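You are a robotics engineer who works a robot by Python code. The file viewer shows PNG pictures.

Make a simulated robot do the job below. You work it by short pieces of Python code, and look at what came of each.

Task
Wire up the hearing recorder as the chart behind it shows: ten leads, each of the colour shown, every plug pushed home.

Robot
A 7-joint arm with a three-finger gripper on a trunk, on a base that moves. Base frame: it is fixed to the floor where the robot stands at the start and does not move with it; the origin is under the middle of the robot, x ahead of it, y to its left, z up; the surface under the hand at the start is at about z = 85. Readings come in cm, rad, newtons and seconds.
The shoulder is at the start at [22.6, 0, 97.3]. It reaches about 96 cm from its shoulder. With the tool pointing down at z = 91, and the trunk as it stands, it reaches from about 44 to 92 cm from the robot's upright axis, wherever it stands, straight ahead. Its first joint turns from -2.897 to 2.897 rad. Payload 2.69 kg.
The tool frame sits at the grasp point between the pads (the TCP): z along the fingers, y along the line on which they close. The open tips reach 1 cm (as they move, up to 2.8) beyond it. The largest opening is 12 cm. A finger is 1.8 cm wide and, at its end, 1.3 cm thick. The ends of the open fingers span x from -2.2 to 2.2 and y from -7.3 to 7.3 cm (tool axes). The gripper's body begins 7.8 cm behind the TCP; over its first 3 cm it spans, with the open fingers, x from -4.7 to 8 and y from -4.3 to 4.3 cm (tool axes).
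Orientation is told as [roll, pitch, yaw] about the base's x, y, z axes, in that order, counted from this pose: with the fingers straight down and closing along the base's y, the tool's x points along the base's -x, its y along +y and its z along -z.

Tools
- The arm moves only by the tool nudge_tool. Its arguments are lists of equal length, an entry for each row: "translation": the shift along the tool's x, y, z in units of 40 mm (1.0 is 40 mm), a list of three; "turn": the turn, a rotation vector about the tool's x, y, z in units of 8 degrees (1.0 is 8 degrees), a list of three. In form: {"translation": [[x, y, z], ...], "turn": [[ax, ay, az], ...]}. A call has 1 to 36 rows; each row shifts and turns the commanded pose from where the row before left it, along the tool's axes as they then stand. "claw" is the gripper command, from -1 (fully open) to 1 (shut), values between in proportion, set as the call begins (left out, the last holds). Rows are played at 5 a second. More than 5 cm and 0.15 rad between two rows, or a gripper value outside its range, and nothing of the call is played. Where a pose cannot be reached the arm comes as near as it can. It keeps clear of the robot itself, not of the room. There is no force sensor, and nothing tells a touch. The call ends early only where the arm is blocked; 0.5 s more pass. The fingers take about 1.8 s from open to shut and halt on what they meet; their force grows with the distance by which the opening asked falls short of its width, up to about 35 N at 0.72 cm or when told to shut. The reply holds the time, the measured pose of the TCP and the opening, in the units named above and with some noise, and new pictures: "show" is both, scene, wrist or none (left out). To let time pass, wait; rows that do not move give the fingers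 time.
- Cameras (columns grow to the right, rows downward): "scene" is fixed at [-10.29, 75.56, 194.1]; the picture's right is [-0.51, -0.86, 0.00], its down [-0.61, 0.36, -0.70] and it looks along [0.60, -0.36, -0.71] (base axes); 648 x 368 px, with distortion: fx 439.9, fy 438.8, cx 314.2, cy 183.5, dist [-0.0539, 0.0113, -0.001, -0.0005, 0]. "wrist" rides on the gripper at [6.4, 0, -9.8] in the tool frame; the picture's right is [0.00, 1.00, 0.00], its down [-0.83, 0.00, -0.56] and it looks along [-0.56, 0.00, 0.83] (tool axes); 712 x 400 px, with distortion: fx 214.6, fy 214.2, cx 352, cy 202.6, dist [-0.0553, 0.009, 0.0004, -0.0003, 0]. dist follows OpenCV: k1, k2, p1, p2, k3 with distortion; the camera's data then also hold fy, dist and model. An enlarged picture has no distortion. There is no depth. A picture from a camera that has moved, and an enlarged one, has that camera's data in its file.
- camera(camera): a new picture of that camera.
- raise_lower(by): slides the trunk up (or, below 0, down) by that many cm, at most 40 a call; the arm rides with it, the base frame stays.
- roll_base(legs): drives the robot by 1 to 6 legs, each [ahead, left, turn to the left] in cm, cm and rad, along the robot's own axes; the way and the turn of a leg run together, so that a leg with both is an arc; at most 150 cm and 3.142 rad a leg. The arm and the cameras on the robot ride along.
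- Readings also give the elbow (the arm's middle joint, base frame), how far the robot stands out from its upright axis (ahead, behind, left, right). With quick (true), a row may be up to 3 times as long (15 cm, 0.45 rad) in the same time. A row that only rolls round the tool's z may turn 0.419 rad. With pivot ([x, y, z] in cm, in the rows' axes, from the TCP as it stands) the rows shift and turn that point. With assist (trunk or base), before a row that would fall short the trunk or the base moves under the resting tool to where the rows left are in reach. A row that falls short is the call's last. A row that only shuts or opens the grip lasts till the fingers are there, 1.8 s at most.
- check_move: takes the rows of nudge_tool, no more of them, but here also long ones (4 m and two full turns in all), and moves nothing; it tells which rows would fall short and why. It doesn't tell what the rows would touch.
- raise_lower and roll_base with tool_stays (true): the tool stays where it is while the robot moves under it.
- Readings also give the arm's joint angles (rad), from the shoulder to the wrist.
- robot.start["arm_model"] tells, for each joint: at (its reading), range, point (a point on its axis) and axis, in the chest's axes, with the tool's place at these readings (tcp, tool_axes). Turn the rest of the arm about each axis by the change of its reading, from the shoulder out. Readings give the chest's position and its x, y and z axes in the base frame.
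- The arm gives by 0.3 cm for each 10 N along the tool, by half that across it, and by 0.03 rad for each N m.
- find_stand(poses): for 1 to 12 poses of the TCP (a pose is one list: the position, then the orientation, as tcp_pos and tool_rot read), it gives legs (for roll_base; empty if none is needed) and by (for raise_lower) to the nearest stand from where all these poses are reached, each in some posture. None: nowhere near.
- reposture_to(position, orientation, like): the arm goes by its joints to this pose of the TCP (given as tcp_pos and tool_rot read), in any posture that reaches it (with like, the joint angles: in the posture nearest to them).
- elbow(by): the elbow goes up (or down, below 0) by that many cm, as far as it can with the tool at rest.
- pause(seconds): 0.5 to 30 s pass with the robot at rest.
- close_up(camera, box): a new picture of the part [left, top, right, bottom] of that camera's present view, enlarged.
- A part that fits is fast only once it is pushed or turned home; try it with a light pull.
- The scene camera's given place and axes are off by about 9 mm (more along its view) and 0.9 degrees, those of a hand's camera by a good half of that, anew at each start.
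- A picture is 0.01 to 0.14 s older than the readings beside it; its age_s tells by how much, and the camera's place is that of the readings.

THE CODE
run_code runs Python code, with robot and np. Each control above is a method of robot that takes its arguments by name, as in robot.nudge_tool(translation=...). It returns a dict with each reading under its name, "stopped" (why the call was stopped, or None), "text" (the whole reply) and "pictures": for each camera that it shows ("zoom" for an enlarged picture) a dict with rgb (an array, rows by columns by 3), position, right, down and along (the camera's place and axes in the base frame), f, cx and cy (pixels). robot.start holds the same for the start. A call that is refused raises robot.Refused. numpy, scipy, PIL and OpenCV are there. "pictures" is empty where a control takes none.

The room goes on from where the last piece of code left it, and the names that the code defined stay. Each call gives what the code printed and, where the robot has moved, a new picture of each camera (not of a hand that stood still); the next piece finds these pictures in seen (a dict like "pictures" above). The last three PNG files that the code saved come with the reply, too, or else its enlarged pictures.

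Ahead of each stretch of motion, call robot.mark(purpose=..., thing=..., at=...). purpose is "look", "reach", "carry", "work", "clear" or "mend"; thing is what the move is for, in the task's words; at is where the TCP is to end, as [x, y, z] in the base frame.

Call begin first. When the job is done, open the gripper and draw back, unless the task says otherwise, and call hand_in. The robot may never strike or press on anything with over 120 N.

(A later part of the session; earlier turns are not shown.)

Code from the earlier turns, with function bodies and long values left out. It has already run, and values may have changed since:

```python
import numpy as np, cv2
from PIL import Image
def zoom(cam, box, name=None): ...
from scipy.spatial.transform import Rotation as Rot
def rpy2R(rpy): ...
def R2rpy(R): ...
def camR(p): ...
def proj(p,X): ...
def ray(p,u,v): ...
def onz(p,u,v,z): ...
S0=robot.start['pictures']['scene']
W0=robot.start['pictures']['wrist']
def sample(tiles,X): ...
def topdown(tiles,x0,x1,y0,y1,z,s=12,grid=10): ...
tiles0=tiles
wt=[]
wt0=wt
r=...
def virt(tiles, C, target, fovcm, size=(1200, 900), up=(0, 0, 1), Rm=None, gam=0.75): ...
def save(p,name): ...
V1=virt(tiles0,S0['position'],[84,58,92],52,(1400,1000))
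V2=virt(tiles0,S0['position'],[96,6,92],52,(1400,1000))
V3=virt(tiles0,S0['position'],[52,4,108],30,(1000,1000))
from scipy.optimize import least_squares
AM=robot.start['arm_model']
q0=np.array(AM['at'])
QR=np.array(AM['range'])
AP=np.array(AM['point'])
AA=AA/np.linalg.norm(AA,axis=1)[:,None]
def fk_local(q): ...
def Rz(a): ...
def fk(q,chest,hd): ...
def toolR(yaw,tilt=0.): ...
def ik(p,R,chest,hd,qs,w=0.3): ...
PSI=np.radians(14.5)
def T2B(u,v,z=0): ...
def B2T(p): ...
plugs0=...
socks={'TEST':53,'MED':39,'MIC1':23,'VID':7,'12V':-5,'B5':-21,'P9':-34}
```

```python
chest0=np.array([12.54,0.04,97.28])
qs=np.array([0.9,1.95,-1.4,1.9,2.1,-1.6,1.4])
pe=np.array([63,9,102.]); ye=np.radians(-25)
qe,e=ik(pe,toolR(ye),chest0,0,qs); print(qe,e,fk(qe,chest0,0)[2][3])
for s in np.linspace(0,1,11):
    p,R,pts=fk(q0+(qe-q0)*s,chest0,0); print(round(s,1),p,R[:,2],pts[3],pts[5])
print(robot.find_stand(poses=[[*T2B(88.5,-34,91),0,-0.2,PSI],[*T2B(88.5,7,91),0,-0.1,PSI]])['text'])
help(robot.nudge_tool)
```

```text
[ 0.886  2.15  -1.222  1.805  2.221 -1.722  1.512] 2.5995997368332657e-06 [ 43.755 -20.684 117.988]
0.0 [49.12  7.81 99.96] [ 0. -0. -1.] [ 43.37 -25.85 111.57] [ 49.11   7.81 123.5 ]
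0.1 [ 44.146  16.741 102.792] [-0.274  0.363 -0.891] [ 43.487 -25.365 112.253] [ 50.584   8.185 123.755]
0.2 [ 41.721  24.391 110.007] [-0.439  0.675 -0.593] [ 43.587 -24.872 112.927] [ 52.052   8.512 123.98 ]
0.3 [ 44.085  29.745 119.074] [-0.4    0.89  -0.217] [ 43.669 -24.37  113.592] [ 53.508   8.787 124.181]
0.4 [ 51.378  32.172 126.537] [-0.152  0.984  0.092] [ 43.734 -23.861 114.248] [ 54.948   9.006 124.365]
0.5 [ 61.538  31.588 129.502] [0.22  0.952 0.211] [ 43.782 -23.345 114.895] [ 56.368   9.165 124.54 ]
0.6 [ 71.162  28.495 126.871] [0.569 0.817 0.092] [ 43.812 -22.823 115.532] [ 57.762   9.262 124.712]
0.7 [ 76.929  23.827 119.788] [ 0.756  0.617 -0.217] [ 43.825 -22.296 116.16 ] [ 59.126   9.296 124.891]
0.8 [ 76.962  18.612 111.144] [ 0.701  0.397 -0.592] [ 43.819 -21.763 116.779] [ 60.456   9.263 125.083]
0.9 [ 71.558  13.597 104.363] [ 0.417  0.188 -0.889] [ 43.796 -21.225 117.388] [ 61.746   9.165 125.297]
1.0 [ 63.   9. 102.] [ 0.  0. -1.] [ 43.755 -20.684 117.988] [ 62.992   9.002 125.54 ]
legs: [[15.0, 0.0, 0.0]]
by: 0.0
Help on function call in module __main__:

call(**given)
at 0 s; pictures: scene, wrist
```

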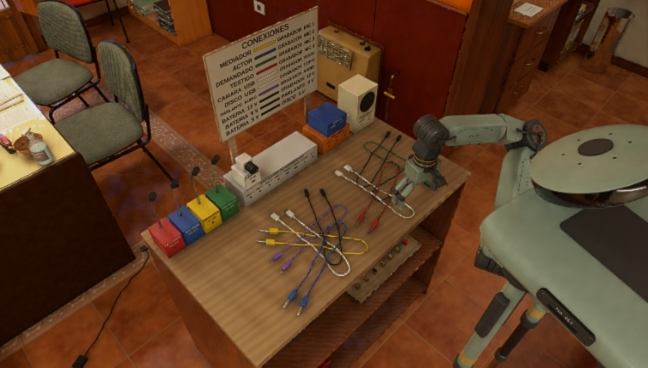

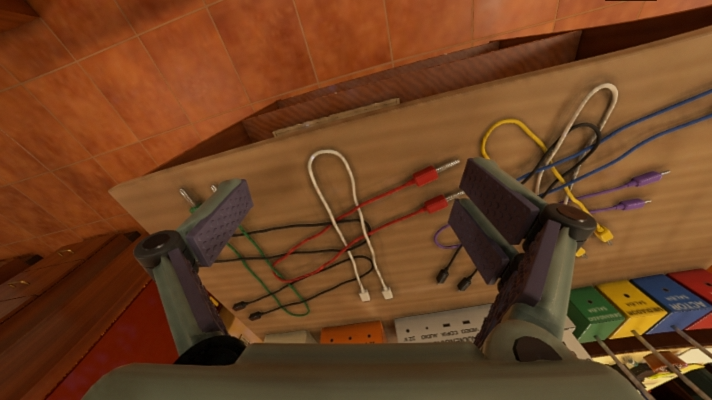

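```python
LOG=[]
def rd(r,pr=True):
    d={k:r[k] for k in r if k not in('pictures','text')}
    LOG.append(d)
    if pr: print('t',r.get('time_s'),'tcp',r['tcp_pos'],'rot',r['tool_rot'],'w',r['width'],'q',r['joint angles'],'stopped',r['stopped'])
    return d
rd(robot.start)
robot.mark(purpose='reach',thing='black lead, first plug',at=[63,9,102])
try:
    r=robot.reposture_to(position=[63,9,102],orientation=[0,0,float(ye)],like=[float(x) for x in qe])
    print(r['text']); rd(r,False)
except robot.Refused as e: print('refused',e)
```

```text
t 0.0 tcp [49.33, 7.76, 99.86] rot [0.0, 0.001, -0.001] w 12.01 q [0.976, 1.916, -0.88, 2.227, -0.852, 1.843, -1.662] stopped None
time_s: 6.1
tcp_pos: [63.05, 8.96, 102.0]
tool_rot: [0.003, -0.003, -0.439]
width: 12.01
joint angles: [0.873, 2.112, -1.197, 1.813, 2.192, -1.749, 1.541]
elbow: [44.46, -21.03, 117.08]
trunk travel left (down, up): [-55.0, 6.3]
robot x, y, heading: [0.2, -0.44, 0.0]
stands out: [68.1, 30.6, 30.6, 30.6]
chest position: [12.59, -0.05, 97.49]
chest axes: [[1.0, 0.0, 0.0001], [0.0, 1.0, 0.0], [-0.0001, 0.0, 1.0]]
at 6 s; pictures: scene, wrist
```

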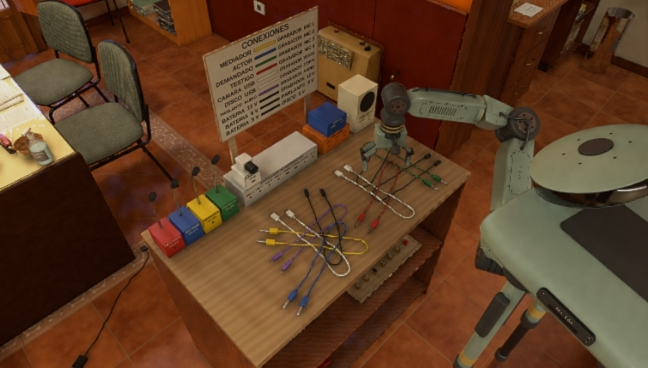

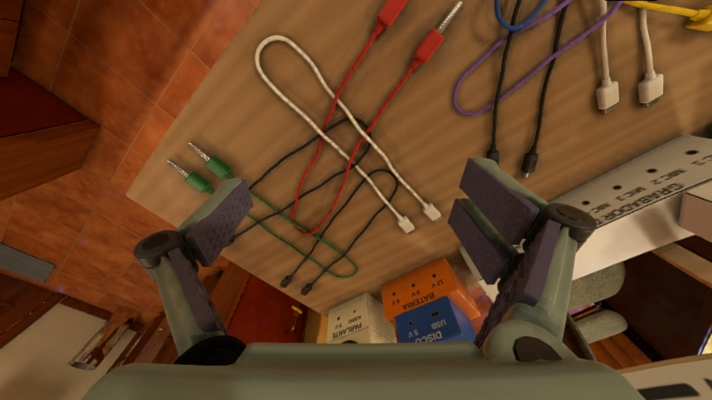

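```python
def mount(p,d):
    Rt=rpy2R(d['tool_rot']); 
    return Rt.T@(p['position']-np.array(d['tcp_pos'])), Rt.T@camR(p)
W1=seen['wrist']
for p,d in ((W0,LOG[0]),(W1,LOG[1])):
    a,b=mount(p,d); print(a,b.T.round(4).tolist())
    pp,RR,_=fk(np.array(d['joint angles']),np.array(d['chest position']),0); print('fk',pp,R2rpy(RR))
def wtiles(top=0,bot=345,left=0,right=712,zf=3):
    w=int(712/zf); h=int(400/zf); out=[]
    nx=int(np.ceil((right-left-w)/(w*0.85)))+1; ny=int(np.ceil((bot-top-h)/(h*0.85)))+1
    for t in np.linspace(top,bot-h,max(ny,1)):
        for l in np.linspace(left,right-w,max(nx,1)):
            out.append(zoom('wrist',[int(l),int(t),int(l)+w,int(t)+h]))
    return out
wt1=wtiles(left=100)
print(len(wt1),wt1[0]['f'],wt1[0]['position'],W1['position'])
tiles1=[zoom('scene',b) for b in ([340,120,448,181],[360,140,468,201],[340,70,448,131])]
Image.fromarray(topdown(wt1,48,100,-30,50,85.5,s=16,grid=5)).save('a.png')
V4=virt(tiles1,S0['position'],[63,6,100],30,(1000,1000)); save(V4,'b.png')
```

```text
[ 6.65  -0.007 -9.893] [[0.0037, 1.0, 0.0008], [-0.8304, 0.0035, -0.5571], [-0.5571, 0.0014, 0.8304]]
fk [49.107  7.799 99.946] [-0.  0. -0.]
[ 6.483 -0.123 -9.77 ] [[0.0046, 1.0, -0.0006], [-0.8313, 0.0035, -0.5559], [-0.5559, 0.0031, 0.8313]]
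fk [ 62.965   8.941 102.119] [ 0.003 -0.003 -0.438]
9 563.0 [ 57.09  11.59 111.75] [ 57.09  11.59 111.75]
at 6 s; pictures: a.png, b.png
```

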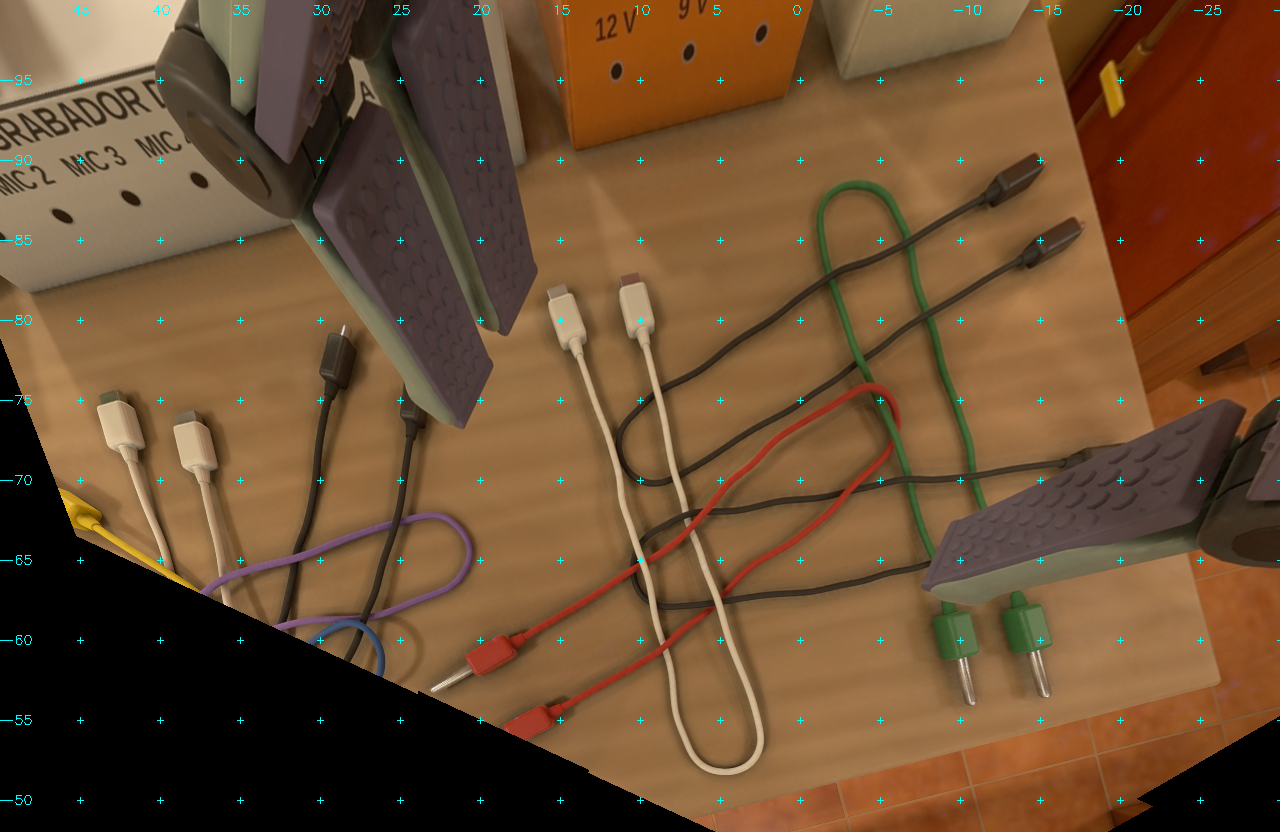

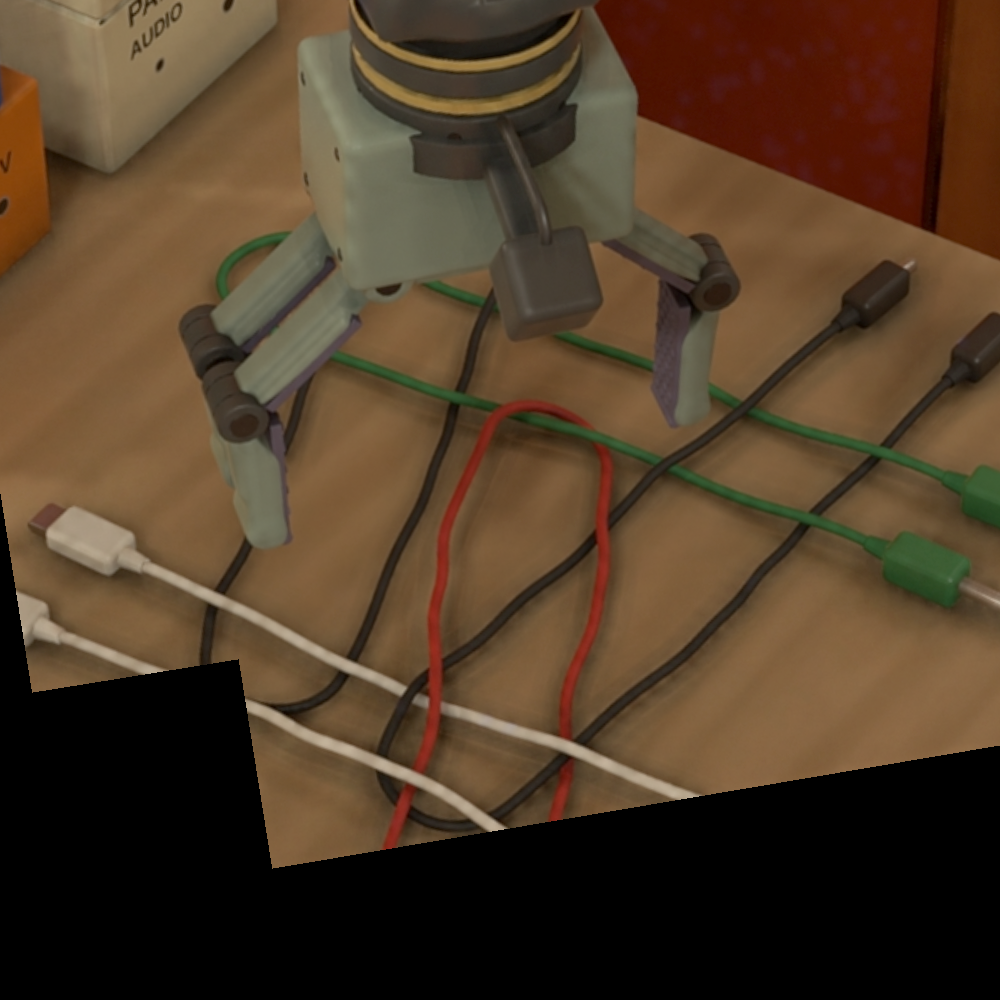

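```python
robot.mark(purpose='reach',thing='black lead, first plug',at=[67.5,26.7,102])
r=robot.roll_base(legs=[[8.95,1.14,float(PSI)]]); print(r['text']); rd(r,False)
W2=robot.camera(camera='wrist')['pictures']['wrist']
print(mount(W2,LOG[-1]))
wt2=wtiles(left=100)
Image.fromarray(topdown(wt2,48,100,-20,70,85.5,s=15,grid=5)).save('a.png')
```

```text
time_s: 7.7
tcp_pos: [67.27, 26.83, 101.99]
tool_rot: [0.001, -0.002, -0.181]
width: 12.01
joint angles: [0.869, 2.112, -1.201, 1.81, 2.192, -1.751, 1.538]
elbow: [56.77, -6.96, 116.92]
trunk travel left (down, up): [-55.1, 6.2]
robot x, y, heading: [8.49, 1.94, 0.249]
stands out: [68.2, 30.6, 30.6, 30.6]
chest position: [20.73, 5.4, 97.35]
chest axes: [[0.9681, 0.2504, -0.0003], [-0.2504, 0.9681, -0.0001], [0.0003, 0.0002, 1.0]]
(array([ 6.581, -0.141, -9.733]), array([[ 0.004, -0.831, -0.556],
       [ 1.   ,  0.004,  0.   ],
       [ 0.002, -0.556,  0.831]]))
at 8 s; pictures: scene, wrist, a.png
```

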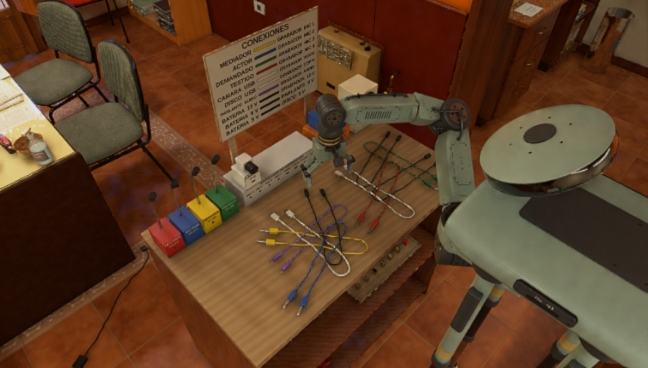

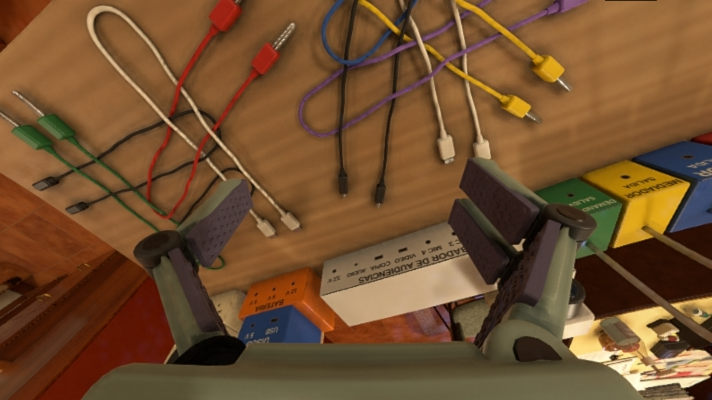

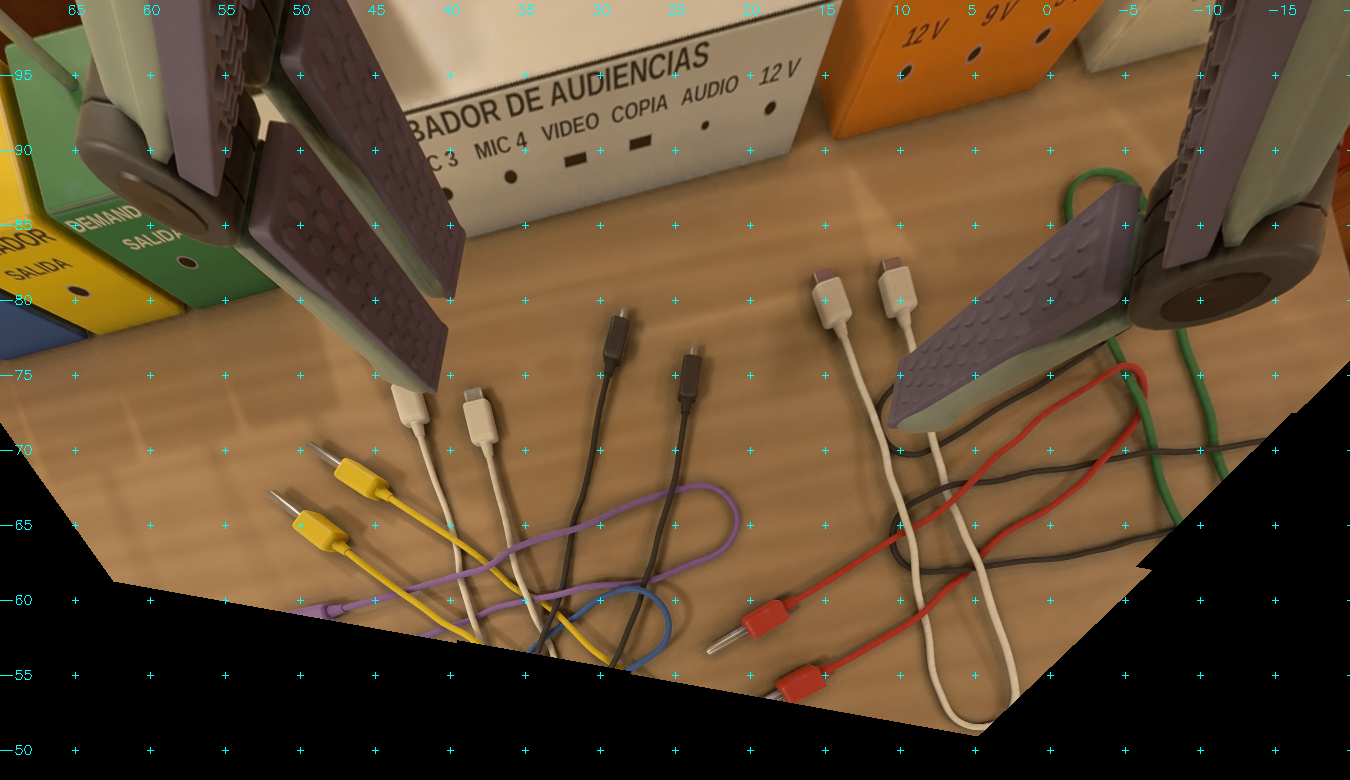

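```python
def faceX(u0,v0,v1,z0,z1,s):
    vs=np.arange(v1,v0,-1/s); zs=np.arange(z1,z0,-1/s)
    P=np.stack(np.broadcast_arrays(u0,vs[None,:],zs[:,None]),-1)
    return P@Rz(PSI).T
def faceview(tiles,u0,v0,v1,z0,z1,s=15,grid=5,gam=0.75):
    im=sample(tiles,faceX(u0,v0,v1,z0,z1,s)); im=(255*(im/255.)**gam).astype(np.uint8)
    if grid:
        for v in np.arange(np.ceil(v0/grid)*grid,v1,grid):
            c=int(round((v1-v)*s)); cv2.line(im,(c,0),(c,6),(0,255,255),1); cv2.putText(im,'%g'%v,(c-8,18),0,0.45,(0,255,255),1)
        for z in np.arange(np.ceil(z0/grid)*grid,z1,grid):
            r=int(round((z1-z)*s)); cv2.line(im,(0,r),(8,r),(0,255,255),1); cv2.putText(im,'%g'%z,(10,r+4),0,0.45,(0,255,255),1)
    return im
ims=[faceview(t,91,-40,60,83,100,15) for t in (wt0,wt1,wt2)]+[faceview(tiles0,92.5,-40,60,83,100,15)]
save(np.vstack(ims),'a.png')
```

```text
at 8 s; pictures: a.png
```

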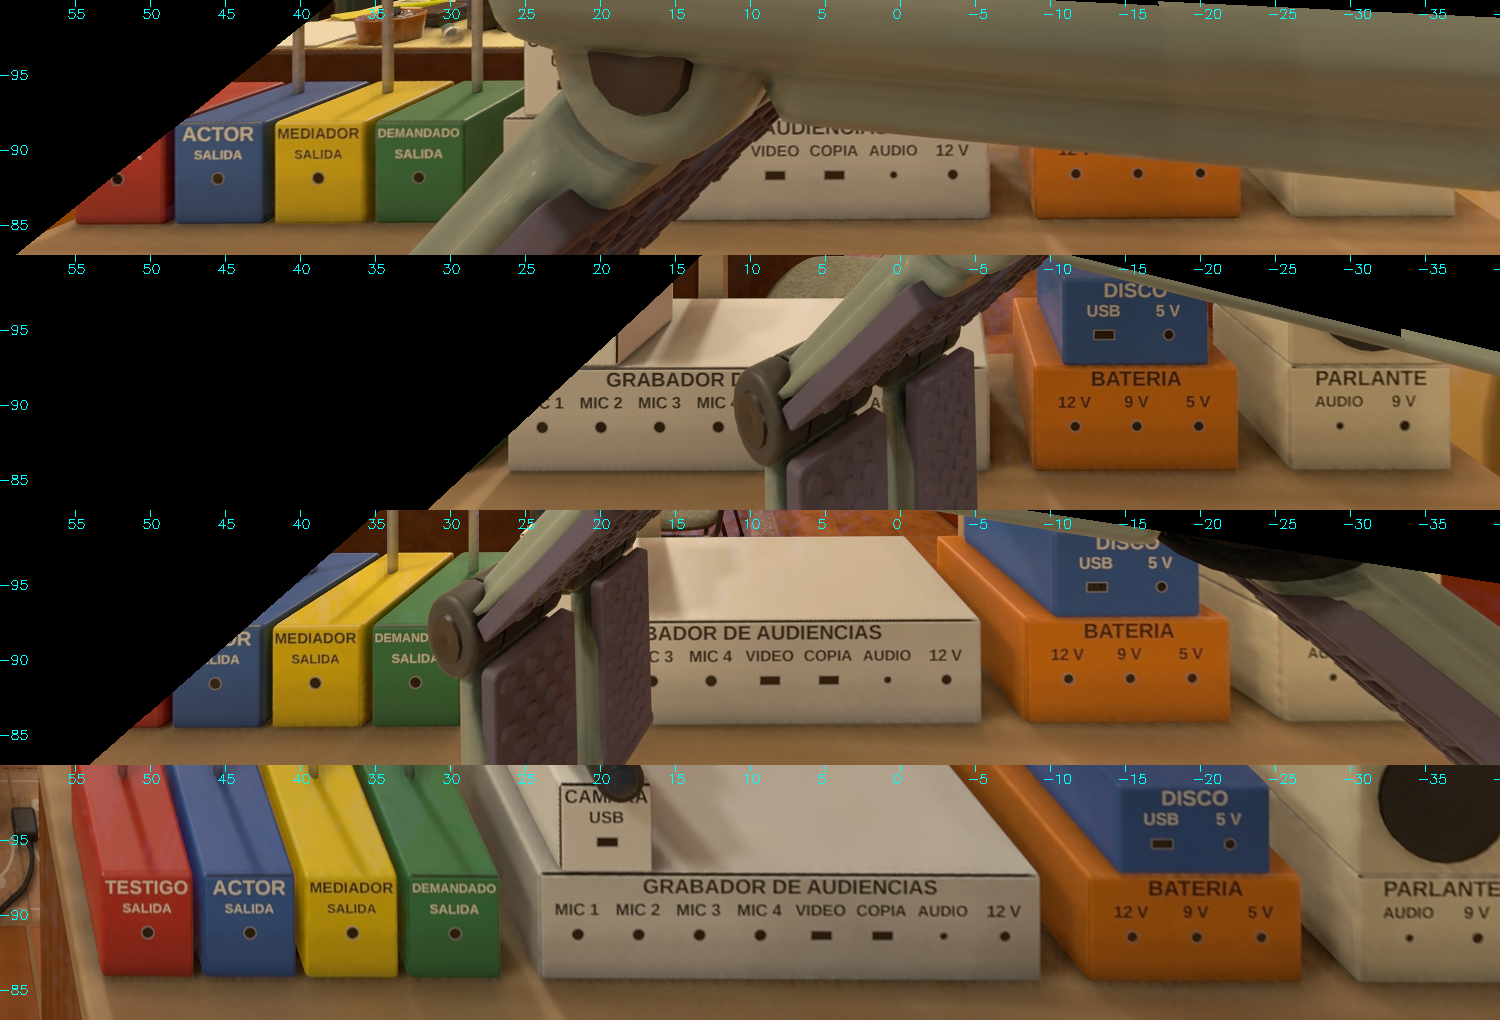

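```python
from scipy import ndimage as ndi
def blob(tiles,u0,v,z,half=1.1,s=60,ret=False):
    X=faceX(u0,v-half,v+half,z-half,z+half,s); im=sample(tiles,X)
    g=ndi.gaussian_filter(im.astype(float).max(2),1.5); n=g.shape[0]
    c=g[n//4:3*n//4,n//4:3*n//4]; i,j=np.unravel_index(np.argmin(ndi.gaussian_filter(c,3)),c.shape); i+=n//4; j+=n//4
    lo=g[i,j]; hi=np.median(g); lab,_=ndi.label(g<lo+0.5*(hi-lo)); m=ndi.binary_fill_holes(lab==lab[i,j])
    ii,jj=np.nonzero(m); vv=v+half-jj.mean()/s; zz=z+half-ii.mean()/s
    out=(vv,zz,(jj.max()-jj.min()+1)/s,(ii.max()-ii.min()+1)/s)
    if ret:
        im=im.copy(); im[m^ndi.binary_erosion(m)]=(0,255,0); return out,im
    return out
def px2vz(c,r,row): return 60-c/15, 100-(r-255*row)/15
picks={0:{'ACT':(218,178),'MED':(318,178),'DEM':(418,177),'VID':(775,175),'COP':(834,175),'AUD':(893,175),'G12':(952,174),'B12':(1075,173),'B9':(1138,173),'B5':(1200,173)},
1:{'M1':(542,427),'M2':(600,427),'M3':(659,427),'M4':(718,427),'B12':(1075,426),'B9':(1137,426),'B5':(1198,426),'PA':(1340,426),'P9':(1404,426),'DU':(1104,335),'D5':(1168,335)},
2:{'ACT':(215,683),'MED':(315,683),'DEM':(415,682),'M4':(711,681),'VID':(770,680),'COP':(829,680),'AUD':(888,680),'G12':(946,679),'B12':(1068,679),'B9':(1130,679),'B5':(1192,678),'DU':(1097,587),'D5':(1162,587)},
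3:{'TES':(148,933),'ACT':(250,933),'MED':(352,933),'DEM':(455,933),'M1':(578,934),'M2':(638,934),'M3':(699,935),'M4':(760,935),'VID':(821,936),'COP':(882,936),'AUD':(943,936),'G12':(1005,936),'B12':(1132,937),'B9':(1196,937),'B5':(1261,937),'PA':(1409,938),'P9':(1477,938),'CAM':(607,842),'DU':(1162,844),'D5':(1230,844)}}
VIEWS={'w0':wt0,'w1':wt1,'w2':wt2,'s':tiles0}
OBS=[]  # (view,name,ray in given camera frame)
def addobs(view,name,X):
    t=VIEWS[view][0]; d=camR(t).T@(np.array(X)-t['position']); OBS.append((view,name,d/np.linalg.norm(d)))
th=[]
for row,(vw,u0) in enumerate((('w0',91),('w1',91),('w2',91),('s',92.5))):
    line=[]
    for k,(c,r_) in picks[row].items():
        v,z=px2vz(c,r_,row); o,im=blob(VIEWS[vw],u0,v,z,ret=True); addobs(vw,k,T2B(u0,o[0],o[1])); line.append(cv2.resize(im,(70,70)))
        if vw in('s','w2'): print(vw,k,np.round(o,2))
    line+= [np.zeros((70,70,3),np.uint8)]*(20-len(line)); th.append(np.hstack(line))
save(np.vstack(th),'a.png')
# plug tips for more tie points
def crop_top(tiles,x,y,z,half=1.5,s=50):
    xs=np.arange(x+half,x-half,-1/s)[:int(2*half*s)]; ys=np.arange(y+half,y-half,-1/s)[:int(2*half*s)]
    X=np.stack(np.broadcast_arrays(xs[:,None],ys[None,:],z),-1); return (255*(sample(tiles,X)/255.)**0.7).astype(np.uint8)
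tips={'Ra':(56.8,22.9),'Rb':(52.8,20.7),'Ga':(56.2,-10.7),'Gb':(56.7,-15.3),'Ya':(70.5,49.3),'Yb':(67.3,52),'K1a':(79.3,28.6),'K1b':(76.8,23.8),'Pb':(53.8,50.2),'corner':(57.3,-26.3)}
rows=[]
for vw in ('w0','w1','w2','s'):
    off=(1.9,-2.95) if vw=='s' else (0,0)
    rows.append(np.hstack([crop_top(VIEWS[vw],x+off[0],y+off[1],85.5) for x,y in tips.values()]))
save(np.vstack(rows),'b.png')
```

```text
w2 ACT [45.69 88.45  0.67  0.65]
w2 MED [39.01 88.49  0.75  0.73]
w2 DEM [32.34 88.54  0.67  0.65]
w2 M4 [12.62 88.63  0.75  0.72]
w2 VID [ 8.69 88.66  1.32  0.57]
w2 COP [ 4.78 88.68  1.3   0.57]
w2 AUD [ 0.85 88.7   0.45  0.43]
w2 G12 [-3.07 88.72  0.65  0.63]
w2 B12 [-11.21  88.77   0.63   0.62]
w2 B9 [-15.33  88.79   0.62   0.62]
w2 B5 [-19.45  88.81   0.63   0.63]
w2 DU [-13.11  94.89   1.2    0.48]
w2 D5 [-17.41  94.92   0.55   0.55]
s TES [50.18 88.86  0.73  0.68]
s ACT [43.36 88.83  0.68  0.65]
s MED [36.53 88.83  0.77  0.75]
s DEM [29.69 88.78  0.67  0.62]
s M1 [21.5  88.73  0.77  0.73]
s M2 [17.46 88.71  0.77  0.73]
s M3 [13.4  88.69  0.77  0.73]
s M4 [ 9.34 88.67  0.77  0.73]
s VID [ 5.27 88.66  1.35  0.57]
s COP [ 1.2  88.64  1.35  0.57]
s AUD [-2.89 88.62  0.47  0.43]
s G12 [-6.97 88.6   0.68  0.65]
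s B12 [-15.46  88.56   0.67   0.63]
s B9 [-19.76  88.54   0.67   0.63]
s B5 [-24.07  88.52   0.65   0.62]
s PA [-33.94  88.49   0.47   0.45]
s P9 [-38.49  88.48   0.68   0.65]
s CAM [19.54 94.89  1.38  0.6 ]
s DU [-17.48  94.77   1.28   0.5 ]
s D5 [-21.98  94.75   0.62   0.55]
at 8 s; pictures: a.png, b.png
```

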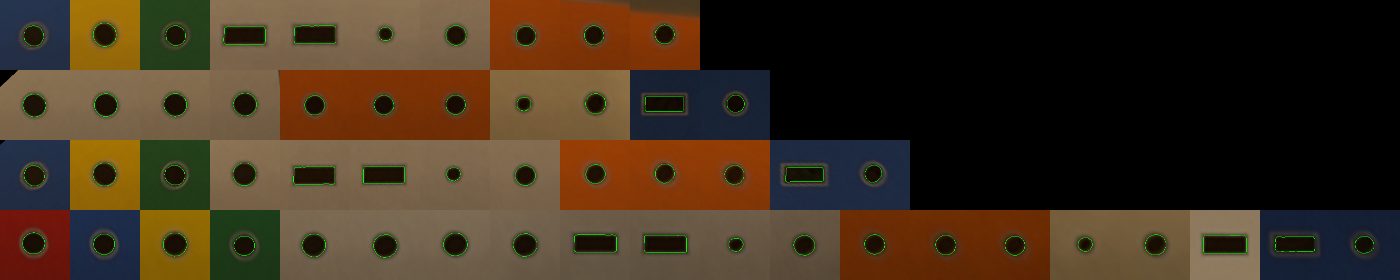

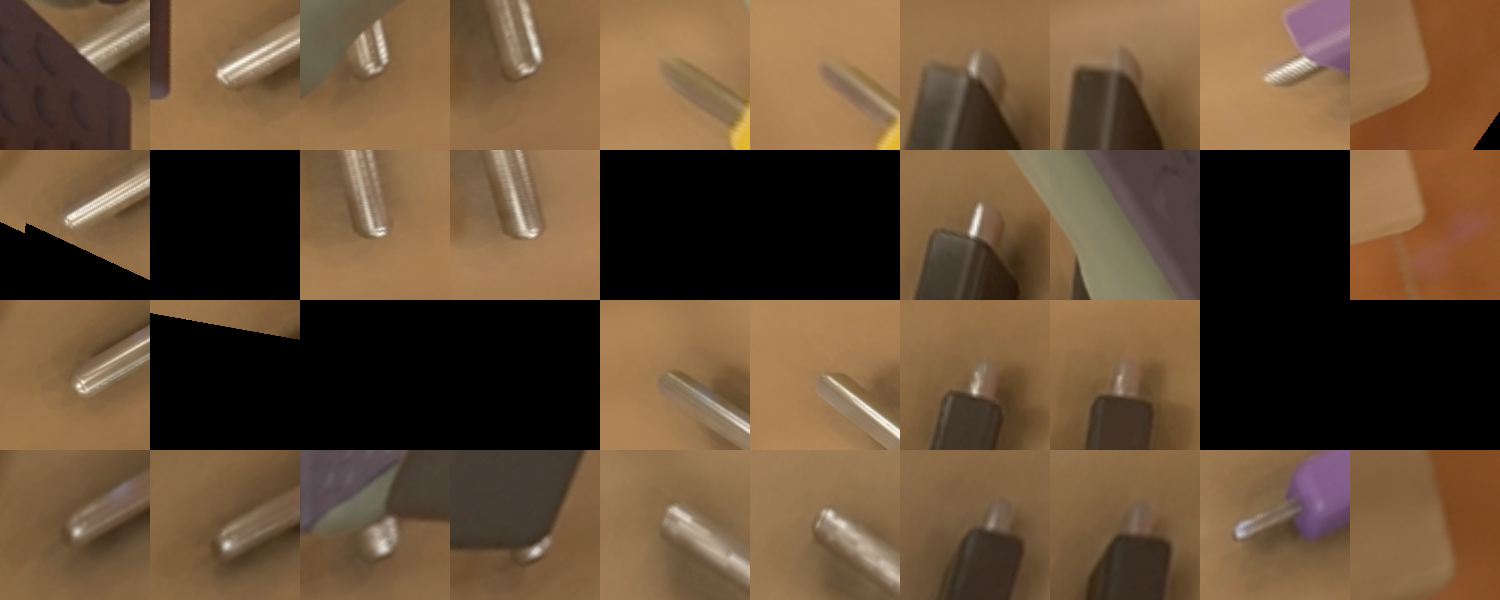

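```python
tp={'w0':{'Rb':(76,76),'Ga':(72,68),'Gb':(74,70),'Ya':(68,68),'Yb':(80,72),'Pb':(70,79)},
'w1':{'Ra':(72,71),'Ga':(74,81),'Gb':(76,81)},'w2':{'Ra':(80,86),'Ya':(67,81),'Yb':(75,81)},
's':{'Ra':(73,86),'Rb':(74,96),'Ga':(78,95),'Ya':(72,69),'Yb':(73,70),'Pb':(39,82)}}
for vw,d in tp.items():
    off=(1.9,-2.95) if vw=='s' else (0,0)
    for k,(c,r_) in d.items():
        x,y=tips[k]; addobs(vw,'t'+k,[x+off[0]+1.5-r_/50,y+off[1]+1.5-c/50,85.5])
zl=zoom('wrist',[160,165,300,275]); zr=zoom('wrist',[425,150,565,290])
save(np.hstack([zl['rgb'],zr['rgb']]),'a.png'); print([(z['f'],z['cx'],z['cy']) for z in (zl,zr)])
TM=np.array([6.42,-0.03,-9.8]); RM=Rot.from_matrix([mount(p,d)[1] for p,d in ((W0,LOG[0]),(W1,LOG[1]),(W2,LOG[2]))]).mean().as_matrix()
print(RM.T)
def toolpose(p):
    Rt=camR(p)@RM.T; return p['position']-Rt@TM, Rt
for p in (W0,W1,W2): a,b=toolpose(p); print(a,R2rpy(b))
```

```text
[(740.2, 792.6, 135.9), (574.9, -45.0, 149.2)]
[[ 0.004  1.     0.001]
 [-0.831  0.004 -0.556]
 [-0.556  0.002  0.831]]
[49.11   7.781 99.96 ] [-0.    -0.    -0.001]
[ 62.956   8.92  101.966] [ 0.004 -0.003 -0.438]
[ 67.084  26.736 101.919] [-0.    -0.001 -0.181]
at 8 s; pictures: a.png
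```

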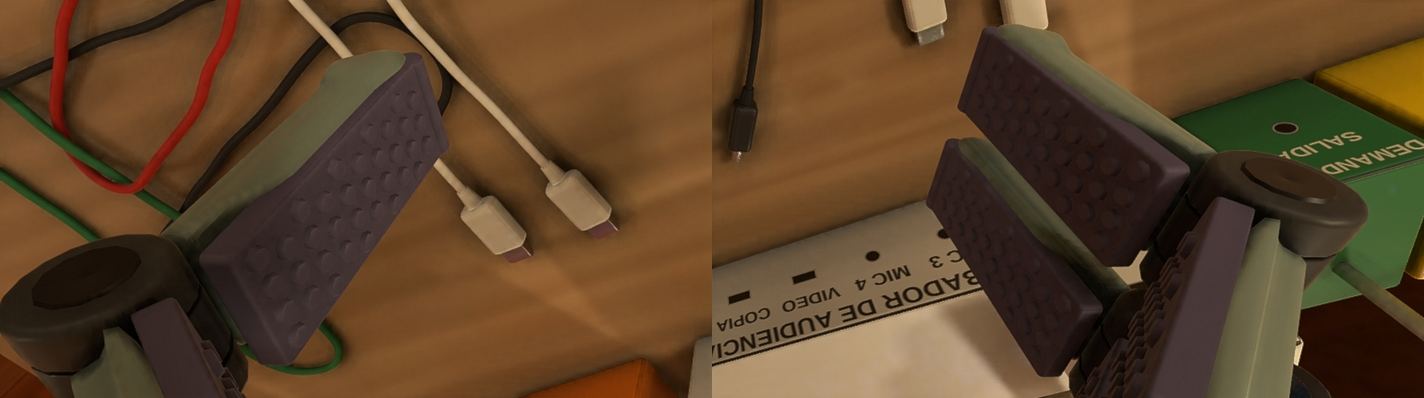

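```python
def cray(p,u,v):
    d=np.array([(u-p['cx'])/p['f'],(v-p['cy'])/p['f'],1.]); return d/np.linalg.norm(d)
PAD=[(cray(zl,422,56),(0.85,-6,1)),(cray(zl,448,146),(-0.85,-6,1)),(cray(zr,272,29),(2.15,6,1)),(cray(zr,246,106),(0.45,6,1)),(cray(zr,239,140),(-0.45,6,1)),(cray(zr,214,203),(-2.15,6,1))]
for d,X in PAD:
    dd=RM@d; print(X, TM+dd*(X[1]-TM[1])/dd[1])
SN=['TES','ACT','MED','DEM','M1','M2','M3','M4','VID','COP','AUD','G12','B12','B9','B5','PA','P9','CAM','DU','D5']
sv0=dict(zip(SN,[52.3,45.6,39,32.3,24.3,20.4,16.5,12.6,8.7,4.8,0.9,-3.1,-11.2,-15.3,-19.4,-29,-33.4,22,-13.1,-17.4]))
BOX={'TES':0,'ACT':0,'MED':0,'DEM':0,'M1':1,'M2':1,'M3':1,'M4':1,'VID':1,'COP':1,'AUD':1,'G12':1,'B12':2,'B9':2,'B5':2,'PA':3,'P9':3,'CAM':4,'DU':5,'D5':5}
TN=['Ra','Rb','Ga','Gb','Ya','Yb','Pb']
SIG={}
def solve(pr=True,posesig=(0.02,0.0005)):
    vn=[v for v in VIEWS if v!='s' and any(o[0]==v for o in OBS)]
    def unpack(x):
        i=0
        def take(n):
            nonlocal i; i+=n; return x[i-n:i]
        return dict(mt=take(3),mr=take(3),st=take(3),sr=take(3),psi=take(1)[0],u=take(6),v=take(20),z=take(3),tp=take(3*len(TN)).reshape(-1,3),dv=take(6*len(vn)).reshape(-1,6))
    x0=np.r_[np.zeros(12),PSI,[91]*6,[sv0[k] for k in SN],88.4,94.6,94.6,np.ravel([[*tips[k],85.7] for k in TN]),np.zeros(6*len(vn))]
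    def pts(P):
        D={k:Rz(P['psi'])@np.array([P['u'][BOX[k]],P['v'][i],P['z'][{4:1,5:2}.get(BOX[k],0)]]) for i,k in enumerate(SN)}
        D.update({'t'+k:P['tp'][i] for i,k in enumerate(TN)}); return D
    def res(x,detail=False):
        P=unpack(x); D=pts(P); Rm=Rot.from_rotvec(P['mr']).as_matrix(); cams={}
        for j,v in enumerate(vn):
            t=VIEWS[v][0]; Rc=camR(t); cams[v]=(t['position']+Rc@P['mt']+P['dv'][j,:3],Rot.from_rotvec(P['dv'][j,3:]).as_matrix()@Rc@Rm)
        cams['s']=(S0['position']+P['st'],camR(S0)@Rot.from_rotvec(P['sr']).as_matrix())
        out=[]; det=[]
        for v,k,d in OBS:
            C,Rc=cams[v]; e=Rc.T@(D[k]-C); L=np.linalg.norm(e); err=np.cross(e,d)
            sg=0.08 if k[0]=='t' else (0.015 if v=='s' else 0.004+0.0003*L)
            out.append(err/sg); det.append((v,k,np.linalg.norm(err)))
        C=TM+RM@P['mt']; Rc=RM@Rm
        for d,X in PAD:
            err=np.cross(Rc.T@(np.array(X)-C),d); out.append(err/0.12); det.append(('pad',X,np.linalg.norm(err)))
        out+=[P['mt']/0.4,P['mr']/0.008,P['st']/1.0,P['sr']/0.015,(P['u']-P['u'][1])/np.array([.05,1,.05,.05,.3,.3]),(P['dv'][:,:3]/posesig[0]).ravel(),(P['dv'][:,3:]/posesig[1]).ravel(),(P['tp'][:6,2]-P['tp'][:6,2].mean())/0.08]
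        if detail: return det
        return np.concatenate(out)
    s=least_squares(res,x0,loss='soft_l1',f_scale=2.0); P=unpack(s.x)
    sd=unpack(np.sqrt(np.diag(np.linalg.pinv(s.jac.T@s.jac))))
    if pr:
        print('cost',s.cost,'n',len(s.fun))
        for k in ('mt','mr','st','sr','psi','u','z'): print(k,np.round(P[k],4),'+-',np.round(sd[k],4))
        print(dict(zip(SN,P['v'].round(2).tolist())))
        print('tipz',P['tp'][:,2]); print('dv',dict(zip(vn,P['dv'].round(3).tolist())) if len(vn)<8 else np.abs(P['dv']).max(0))
        print('worst',[(a,b,round(c,3)) for a,b,c in sorted(res(s.x,True),key=lambda t:-t[2]) if b[0]!='t'][:12])
    return P,pts(P)
CAL,SP=solve(); print(np.degrees(CAL['psi']))
```

```text
(0.85, -6, 1) [ 0.82  -6.     0.846]
(-0.85, -6, 1) [-0.908 -6.     0.792]
(2.15, 6, 1) [2.267 6.    0.549]
(0.45, 6, 1) [0.576 6.    0.575]
(-0.45, 6, 1) [-0.164  6.     0.425]
(-2.15, 6, 1) [-2.006  6.     0.586]
cost 16.736230472197633 n 276
mt [-0.324 -0.176  0.15 ] +- [0.062 0.051 0.113]
mr [-0.003  0.01  -0.003] +- [0.001 0.001 0.001]
st [-1.078 -0.542  0.294] +- [0.302 0.232 0.34 ]
sr [-0.015 -0.018 -0.012] +- [0.002 0.002 0.002]
psi 0.2604 +- 0.0019
u [91.511 91.506 91.505 91.515 91.506 91.511] +- [0.095 0.092 0.093 0.095 0.314 0.096]
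z [88.15  94.344 94.344] +- [0.116 0.379 0.117]
{'TES': 52.41, 'ACT': 45.63, 'MED': 38.84, 'DEM': 32.06, 'M1': 23.97, 'M2': 19.98, 'M3': 15.98, 'M4': 11.99, 'VID': 7.99, 'COP': 4.0, 'AUD': 0.0, 'G12': -3.99, 'B12': -12.28, 'B9': -16.48, 'B5': -20.67, 'PA': -30.26, 'P9': -34.66, 'CAM': 21.98, 'DU': -14.29, 'D5': -18.68}
tipz [85.71  85.731 85.754 85.717 85.781 85.744 85.616]
dv {'w0': [0.004, -0.015, -0.002, -0.0, 0.0, -0.0], 'w1': [-0.025, 0.023, 0.009, -0.0, 0.0, 0.001], 'w2': [0.02, -0.006, -0.008, 0.0, -0.0, -0.001]}
worst [('pad', (-0.85, -6, 1), np.float64(0.153)), ('pad', (0.85, -6, 1), np.float64(0.14)), ('pad', (-0.45, 6, 1), np.float64(0.104)), ('pad', (2.15, 6, 1), np.float64(0.077)), ('pad', (0.45, 6, 1), np.float64(0.055)), ('pad', (-2.15, 6, 1), np.float64(0.025)), ('s', 'MED', np.float64(0.013)), ('w2', 'ACT', np.float64(0.012)), ('w1', 'P9', np.float64(0.011)), ('w1', 'M4', np.float64(0.01)), ('w0', 'ACT', np.float64(0.01)), ('w2', 'MED', np.float64(0.008))]
14.920328225070584
at 8 s; pictures: none, as the robot has not moved
```

```python
PSI=float(CAL['psi'])
def fix(p):
    q=dict(p); Rc=camR(p)
    if p.get('fixed'): return p
    if np.linalg.norm(p['position']-S0['position'])<0.1:
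        C=p['position']+CAL['st']; R=Rc@Rot.from_rotvec(CAL['sr']).as_matrix()
    else:
        C=p['position']+Rc@CAL['mt']; R=Rc@Rot.from_rotvec(CAL['mr']).as_matrix()
    q.update(position=C,right=R[:,0],down=R[:,1],along=R[:,2],fixed=True); return q
def fixall(ts): return [fix(t) for t in ts]
ZT=85.1
from scipy.spatial import ConvexHull
_g=np.array([[np.cos(a)*np.cos(b),np.sin(a)*np.cos(b),np.sin(b)] for a in np.linspace(0,2*np.pi,16,endpoint=False) for b in np.linspace(-np.pi/2,np.pi/2,9)])
DIM={'jack':dict(L=2.8,W=1.5,H=1.5,r=0.25,pl=2.8,pw=0.635,ph=0.635),'dc':dict(L=2.8,W=1.2,H=1.2,r=0.2,pl=0.95,pw=0.55,ph=0.55),
'mini':dict(L=2.6,W=1.2,H=1.2,r=0.25,pl=1.4,pw=0.35,ph=0.35),'usb':dict(L=2.8,W=1.7,H=0.9,r=0.2,pl=1.2,pw=1.2,ph=0.45)}
KIND={'K':'dc','W':'usb','P':'mini','Y':'jack','B':'jack','R':'jack','G':'jack'}
# plug frame: origin at the middle of the body's front face, x towards the tip, z up
def body_pts(D):
    r=D['r']; c=np.array([[x,y,z] for x in(-r,-D['L']+r) for y in(D['W']/2-r,-D['W']/2+r) for z in(D['H']/2-r,-D['H']/2+r)])
    return (c[:,None]+r*_g[None]).reshape(-1,3)
def pin_pts(D):
    if D['pw']>1: return np.array([[x,y,z] for x in(0,D['pl']) for y in(-D['pw']/2,D['pw']/2) for z in(-D['ph']/2,D['ph']/2)])
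    a=np.linspace(0,2*np.pi,24,endpoint=False); r=D['pw']/2; ch=D.get('ch',0.08)
    return np.vstack([np.c_[np.full(24,x),rr*np.cos(a),rr*np.sin(a)] for x,rr in((0,r),(D['pl']-ch,r),(D['pl'],r-ch))])
def boot_pts(D):
    a=np.linspace(0,2*np.pi,12,endpoint=False)
    return np.vstack([np.c_[np.full(12,x),rr*np.cos(a),rr*np.sin(a)] for x,rr in((-D['L'],0.42),(-D['L']-1.2,0.3))])
def plugR(yaw,pitch=0,roll=0): return Rot.from_euler('ZYX',[yaw,-pitch,roll]).as_matrix()
def hull2(p,X):
    uv=proj(p,X); h=ConvexHull(uv); return uv[h.vertices],h.vertices
def drawplug(p,P,R,D,im=None,col=(0,255,0)):
    im=p['rgb'].copy() if im is None else im
    for pts in (body_pts(D),pin_pts(D)):
        uv,_=hull2(p,P+pts@R.T); cv2.polylines(im,[(uv*16).astype(np.int32)],True,col,1,cv2.LINE_AA,4)
    return im
def lookat(tiles,X,fov=8,size=(400,400),up=(0,0,1),gam=0.7):
    tiles=fixall(tiles); v=virt(tiles,tiles[0]['position'],X,fov,size,up=up,gam=gam); v['fixed']=True; return v
def contour_samples(p,P,R,pts,n):
    X=P+pts@R.T; uv,idx=hull2(p,X); nxt=np.roll(np.arange(len(uv)),-1); seg=np.linalg.norm(uv[nxt]-uv,axis=1); cum=np.r_[0,np.cumsum(seg)]
    s=(np.arange(n)+.5)*cum[-1]/n; j=np.clip(np.searchsorted(cum,s)-1,0,len(uv)-1); f=(s-cum[j])/np.maximum(seg[j],1e-9)
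    q=uv[j]+(uv[nxt[j]]-uv[j])*f[:,None]; t=(uv[nxt[j]]-uv[j])/np.maximum(seg[j],1e-9)[:,None]; nr=np.c_[t[:,1],-t[:,0]]
    nr*=np.sign(((q-uv.mean(0))*nr).sum(1))[:,None]
    return q,nr,idx[j],idx[nxt[j]],f
def inside(poly,q,m): 
    c=poly.astype(np.float32); return np.array([cv2.pointPolygonTest(c,(float(a),float(b)),True)>-m for a,b in q])
def edge_search(p,q,nr,w):
    if 'feat' not in p:
        im=p['rgb'].astype(np.float32)+8; l=np.log(im); m=l.mean(2,keepdims=True)
        p['feat']=cv2.GaussianBlur(np.dstack([(l-m)*2.0,m*p.get('wi',0.8)]),(0,0),1.0)
    s=np.arange(-w-2,w+2.01,0.5); uv=(q[:,None]+s[None,:,None]*nr[:,None]).astype(np.float32)
    pr=cv2.remap(p['feat'],uv[...,0],uv[...,1],cv2.INTER_LINEAR,borderMode=cv2.BORDER_REPLICATE)
    g=np.linalg.norm(pr[:,4:]-pr[:,:-4],axis=2); ss=s[2:-2]; gw=g*np.exp(-0.5*(ss/(0.8*w))**2)
    k=np.clip(gw.argmax(1),1,len(ss)-2); i=np.arange(len(q)); a,b,c=g[i,k-1],g[i,k],g[i,k+1]
    return ss[k]+0.5*np.clip(0.5*(a-c)/np.minimum(a-2*b+c,-1e-6),-1,1), b
def fitplugs(items,D,free_dims=(),sig=(1,1,1e-3,0.5,1e-4,1e-4),wins=(0.3,0.2,0.12,0.08,0.06),pinw=0.6):
    # items: list of [views,pose6]; pose6=(x,y,z-offset over lying flat,yaw,pitch,roll)
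    D=dict(D); x=np.r_[np.ravel([it[1] for it in items]),[D[k] for k in free_dims]]; x0=x.copy(); n=len(items)
    def get(x):
        DD=dict(D); DD.update(zip(free_dims,x[6*n:])); 
        return DD,[(np.array([a[0],a[1],ZT+DD['H']/2+a[2]]),plugR(*a[3:])) for a in x[:6*n].reshape(-1,6)]
    for w in wins:
        DD,poses=get(x); M=[]
        for i,(P,R) in enumerate(poses):
            for p in items[i][0]:
                sc=p['f']/np.linalg.norm(P-p['position']); hb,_=hull2(p,P+body_pts(DD)@R.T); hp,_=hull2(p,P+pin_pts(DD)@R.T); ho,_=hull2(p,P+boot_pts(DD)@R.T)
                for part,pts,ns,ex in ((0,body_pts(DD),70,(hp,ho)),(1,pin_pts(DD),40,(hb,))):
                    q,nr,i0,i1,f=contour_samples(p,P,R,pts,ns); ok=np.ones(len(q),bool)
                    for e in list(ex)+p.get('occ',[]): ok&=~inside(e,q,0.06*sc)
                    if ok.sum()<1: continue
                    d,st=edge_search(p,q[ok],nr[ok],max(w*sc,2.5)); wt_=np.clip(st/0.12,0,1)*(pinw if part else 1)
                    M.append((i,p,part,i0[ok],i1[ok],f[ok],q[ok]+d[:,None]*nr[ok],nr[ok],wt_/sc))
        def res(x):
            DD,poses=get(x); pp=(body_pts(DD),pin_pts(DD)); out=[]
            for i,p,part,i0,i1,f,q,nr,wt_ in M:
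                P,R=poses[i]; a=proj(p,P+pp[part][i0]@R.T); b=proj(p,P+pp[part][i1]@R.T)
                out.append((((a+(b-a)*f[:,None])-q)*nr).sum(1)*wt_/0.015)
            out.append(((x-x0)[:6*n].reshape(-1,6)/np.array(sig)).ravel()); out.append((x-x0)[6*n:]/0.2)
            return np.concatenate(out)
        s=least_squares(res,x,loss='cauchy',f_scale=max(1,w/0.06),x_scale=np.r_[np.tile(np.minimum(sig,0.1),n),[0.1]*len(free_dims)],max_nfev=25); x=s.x
    DD,poses=get(x); return DD,x[:6*n].reshape(-1,6),poses,np.median(np.abs(s.fun))*0.015
ft=fixall(tiles0)+fixall(tiles1)
Image.fromarray(topdown(fixall(tiles0),38,95,-25,60,85.75,s=16,grid=5)).save('a.png')
```

```text
at 8 s; pictures: a.png
```

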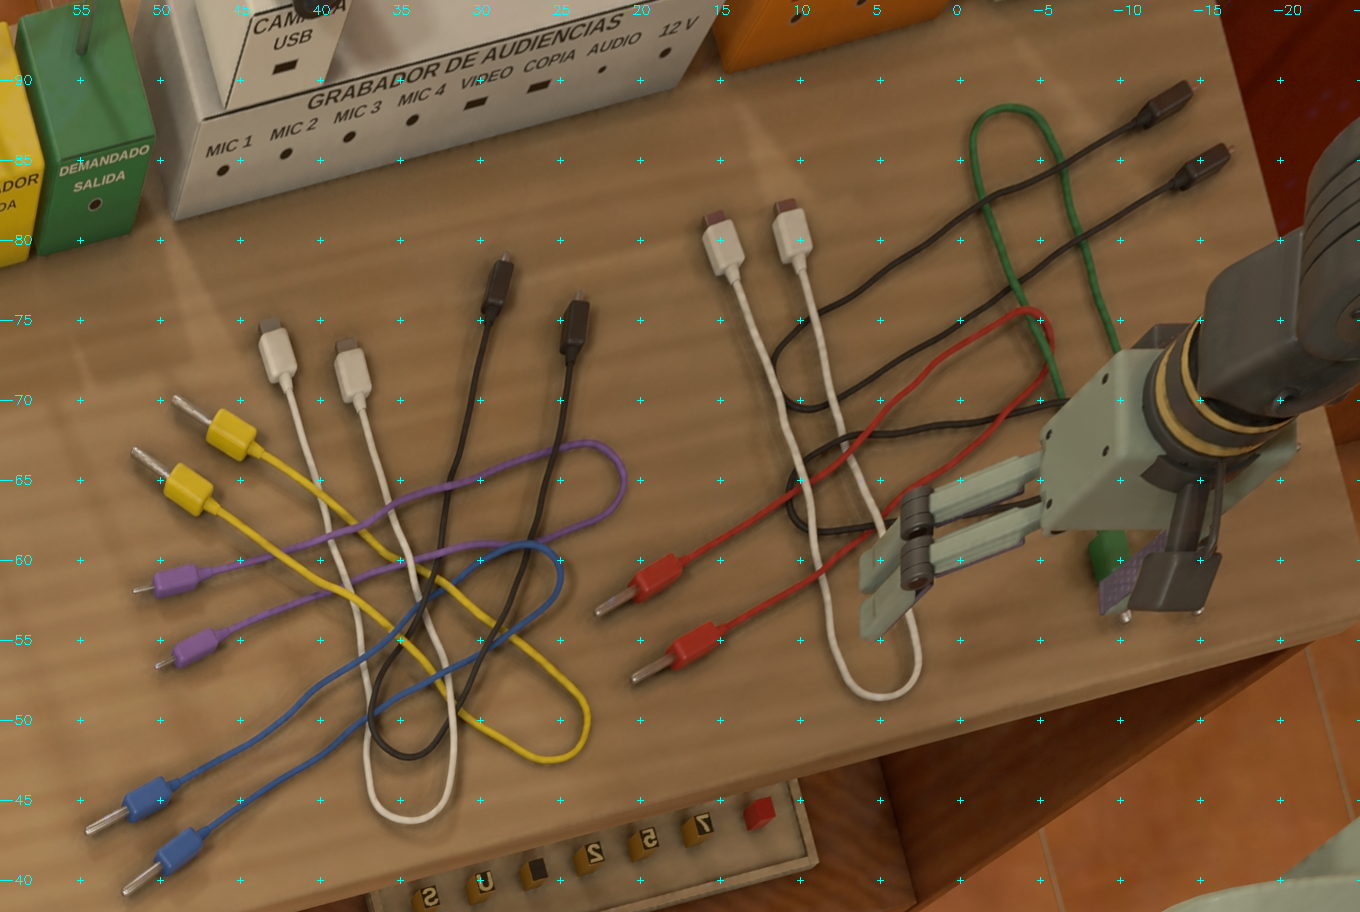

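```python
G0={'K1a':(78.4,28.8,-12),'K1b':(75.9,24.0,-8),'W1a':(74.0,43.05,16),'W1b':(72.8,38.3,13),'W2a':(80.8,15.3,15),'W2b':(81.5,10.8,10),
'K2a':(89.0,-14.0,-59),'K2b':(85.1,-16.3,-59),'Ya':(68.4,46.8,54),'Yb':(65.0,49.5,52),'Pa':(58.35,50.3,101),'Pb':(53.9,49.0,113),
'Ba':(44.3,52.1,118),'Bb':(40.9,49.9,126),'Ra':(58.2,20.2,119),'Rb':(53.9,17.9,118),'Ga':(59.0,-9.95,193),'Gb':(59.4,-14.5,193)}
def mk(name,vs):
    x,y,a=G0[name]; P=np.array([x,y,85.7]); c=P-0.6*plugR(np.radians(a))[:,0]
    return [[lookat(VIEWS[v],c,8,(300,300),up=(np.cos(np.radians(a)),np.sin(np.radians(a)),1.)) for v in vs],(x,y,0,np.radians(a),0,0)]
sets={'jack':[('Ya',['w2','s']),('Yb',['w2','s']),('Ra',['w1','w2','s']),('Gb',['w1'])],'dc':[('K1a',['w0','w1','w2','s']),('K1b',['w0','w2','s']),('K2a',['w1'])],
'usb':[('W1b',['w1','w2','s']),('W2a',['w1','w2','s']),('W2b',['w1','w2'])],'mini':[('Pa',['w0','s']),('Pb',['w0','s'])]}
rows=[]; PL={}
for kd,ls in sets.items():
    items=[mk(*a) for a in ls]
    DD,xs,poses,e=fitplugs(items,DIM[kd],('L','W','H','pl','r'),sig=(1,1,0.1,0.5,1e-4,1e-4))
    print(kd,{k:round(v,2) for k,v in DD.items()},e); print(xs)
    ims=[cv2.resize(drawplug(p,*poses[i],DD),(190,190),interpolation=cv2.INTER_AREA) for i,it in enumerate(items) for p in it[0]]
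    ims+=[np.zeros((190,190,3),np.uint8)]*(8-len(ims)); rows.append(np.hstack(ims))
    for (nm,_),x in zip(ls,xs): PL[nm]=x
    DIM[kd]=DD
save(np.vstack(rows),'a.png')
```

```text
jack {'L': np.float64(2.82), 'W': np.float64(1.48), 'H': np.float64(1.53), 'r': np.float64(0.33), 'pl': np.float64(2.73), 'pw': 0.64, 'ph': 0.64} 0.011065419439795119
[[ 68.569  46.835  -0.128   0.985  -0.      0.   ]
 [ 65.284  49.464  -0.175   0.927  -0.      0.   ]
 [ 58.2    20.269  -0.222   2.097   0.     -0.   ]
 [ 59.583 -14.917  -1.033   3.415   0.      0.   ]]
dc {'L': np.float64(2.72), 'W': np.float64(1.21), 'H': np.float64(1.16), 'r': np.float64(0.22), 'pl': np.float64(0.85), 'pw': 0.55, 'ph': 0.55} 0.009249251037216128
[[ 78.415  28.567  -0.077  -0.25    0.      0.   ]
 [ 75.954  23.899  -0.055  -0.127   0.     -0.   ]
 [ 89.295 -14.151  -0.119  -1.036  -0.      0.   ]]
usb {'L': np.float64(2.85), 'W': np.float64(1.74), 'H': np.float64(1.01), 'r': np.float64(0.33), 'pl': np.float64(0.75), 'pw': 1.2, 'ph': 0.45} 0.008667349810398128
[[73.206 38.202 -0.202  0.247 -0.    -0.   ]
 [81.218 15.078 -0.258  0.342 -0.     0.   ]
 [81.985 10.624 -0.271  0.254 -0.    -0.   ]]
mini {'L': np.float64(2.82), 'W': np.float64(1.26), 'H': np.float64(1.23), 'r': np.float64(0.36), 'pl': np.float64(1.27), 'pw': 0.35, 'ph': 0.35} 0.007290880362247825
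[[58.477 50.404 -0.136  1.813 -0.     0.   ]
 [53.99  49.088 -0.136  2.031 -0.    -0.   ]]
at 8 s; pictures: a.png
```

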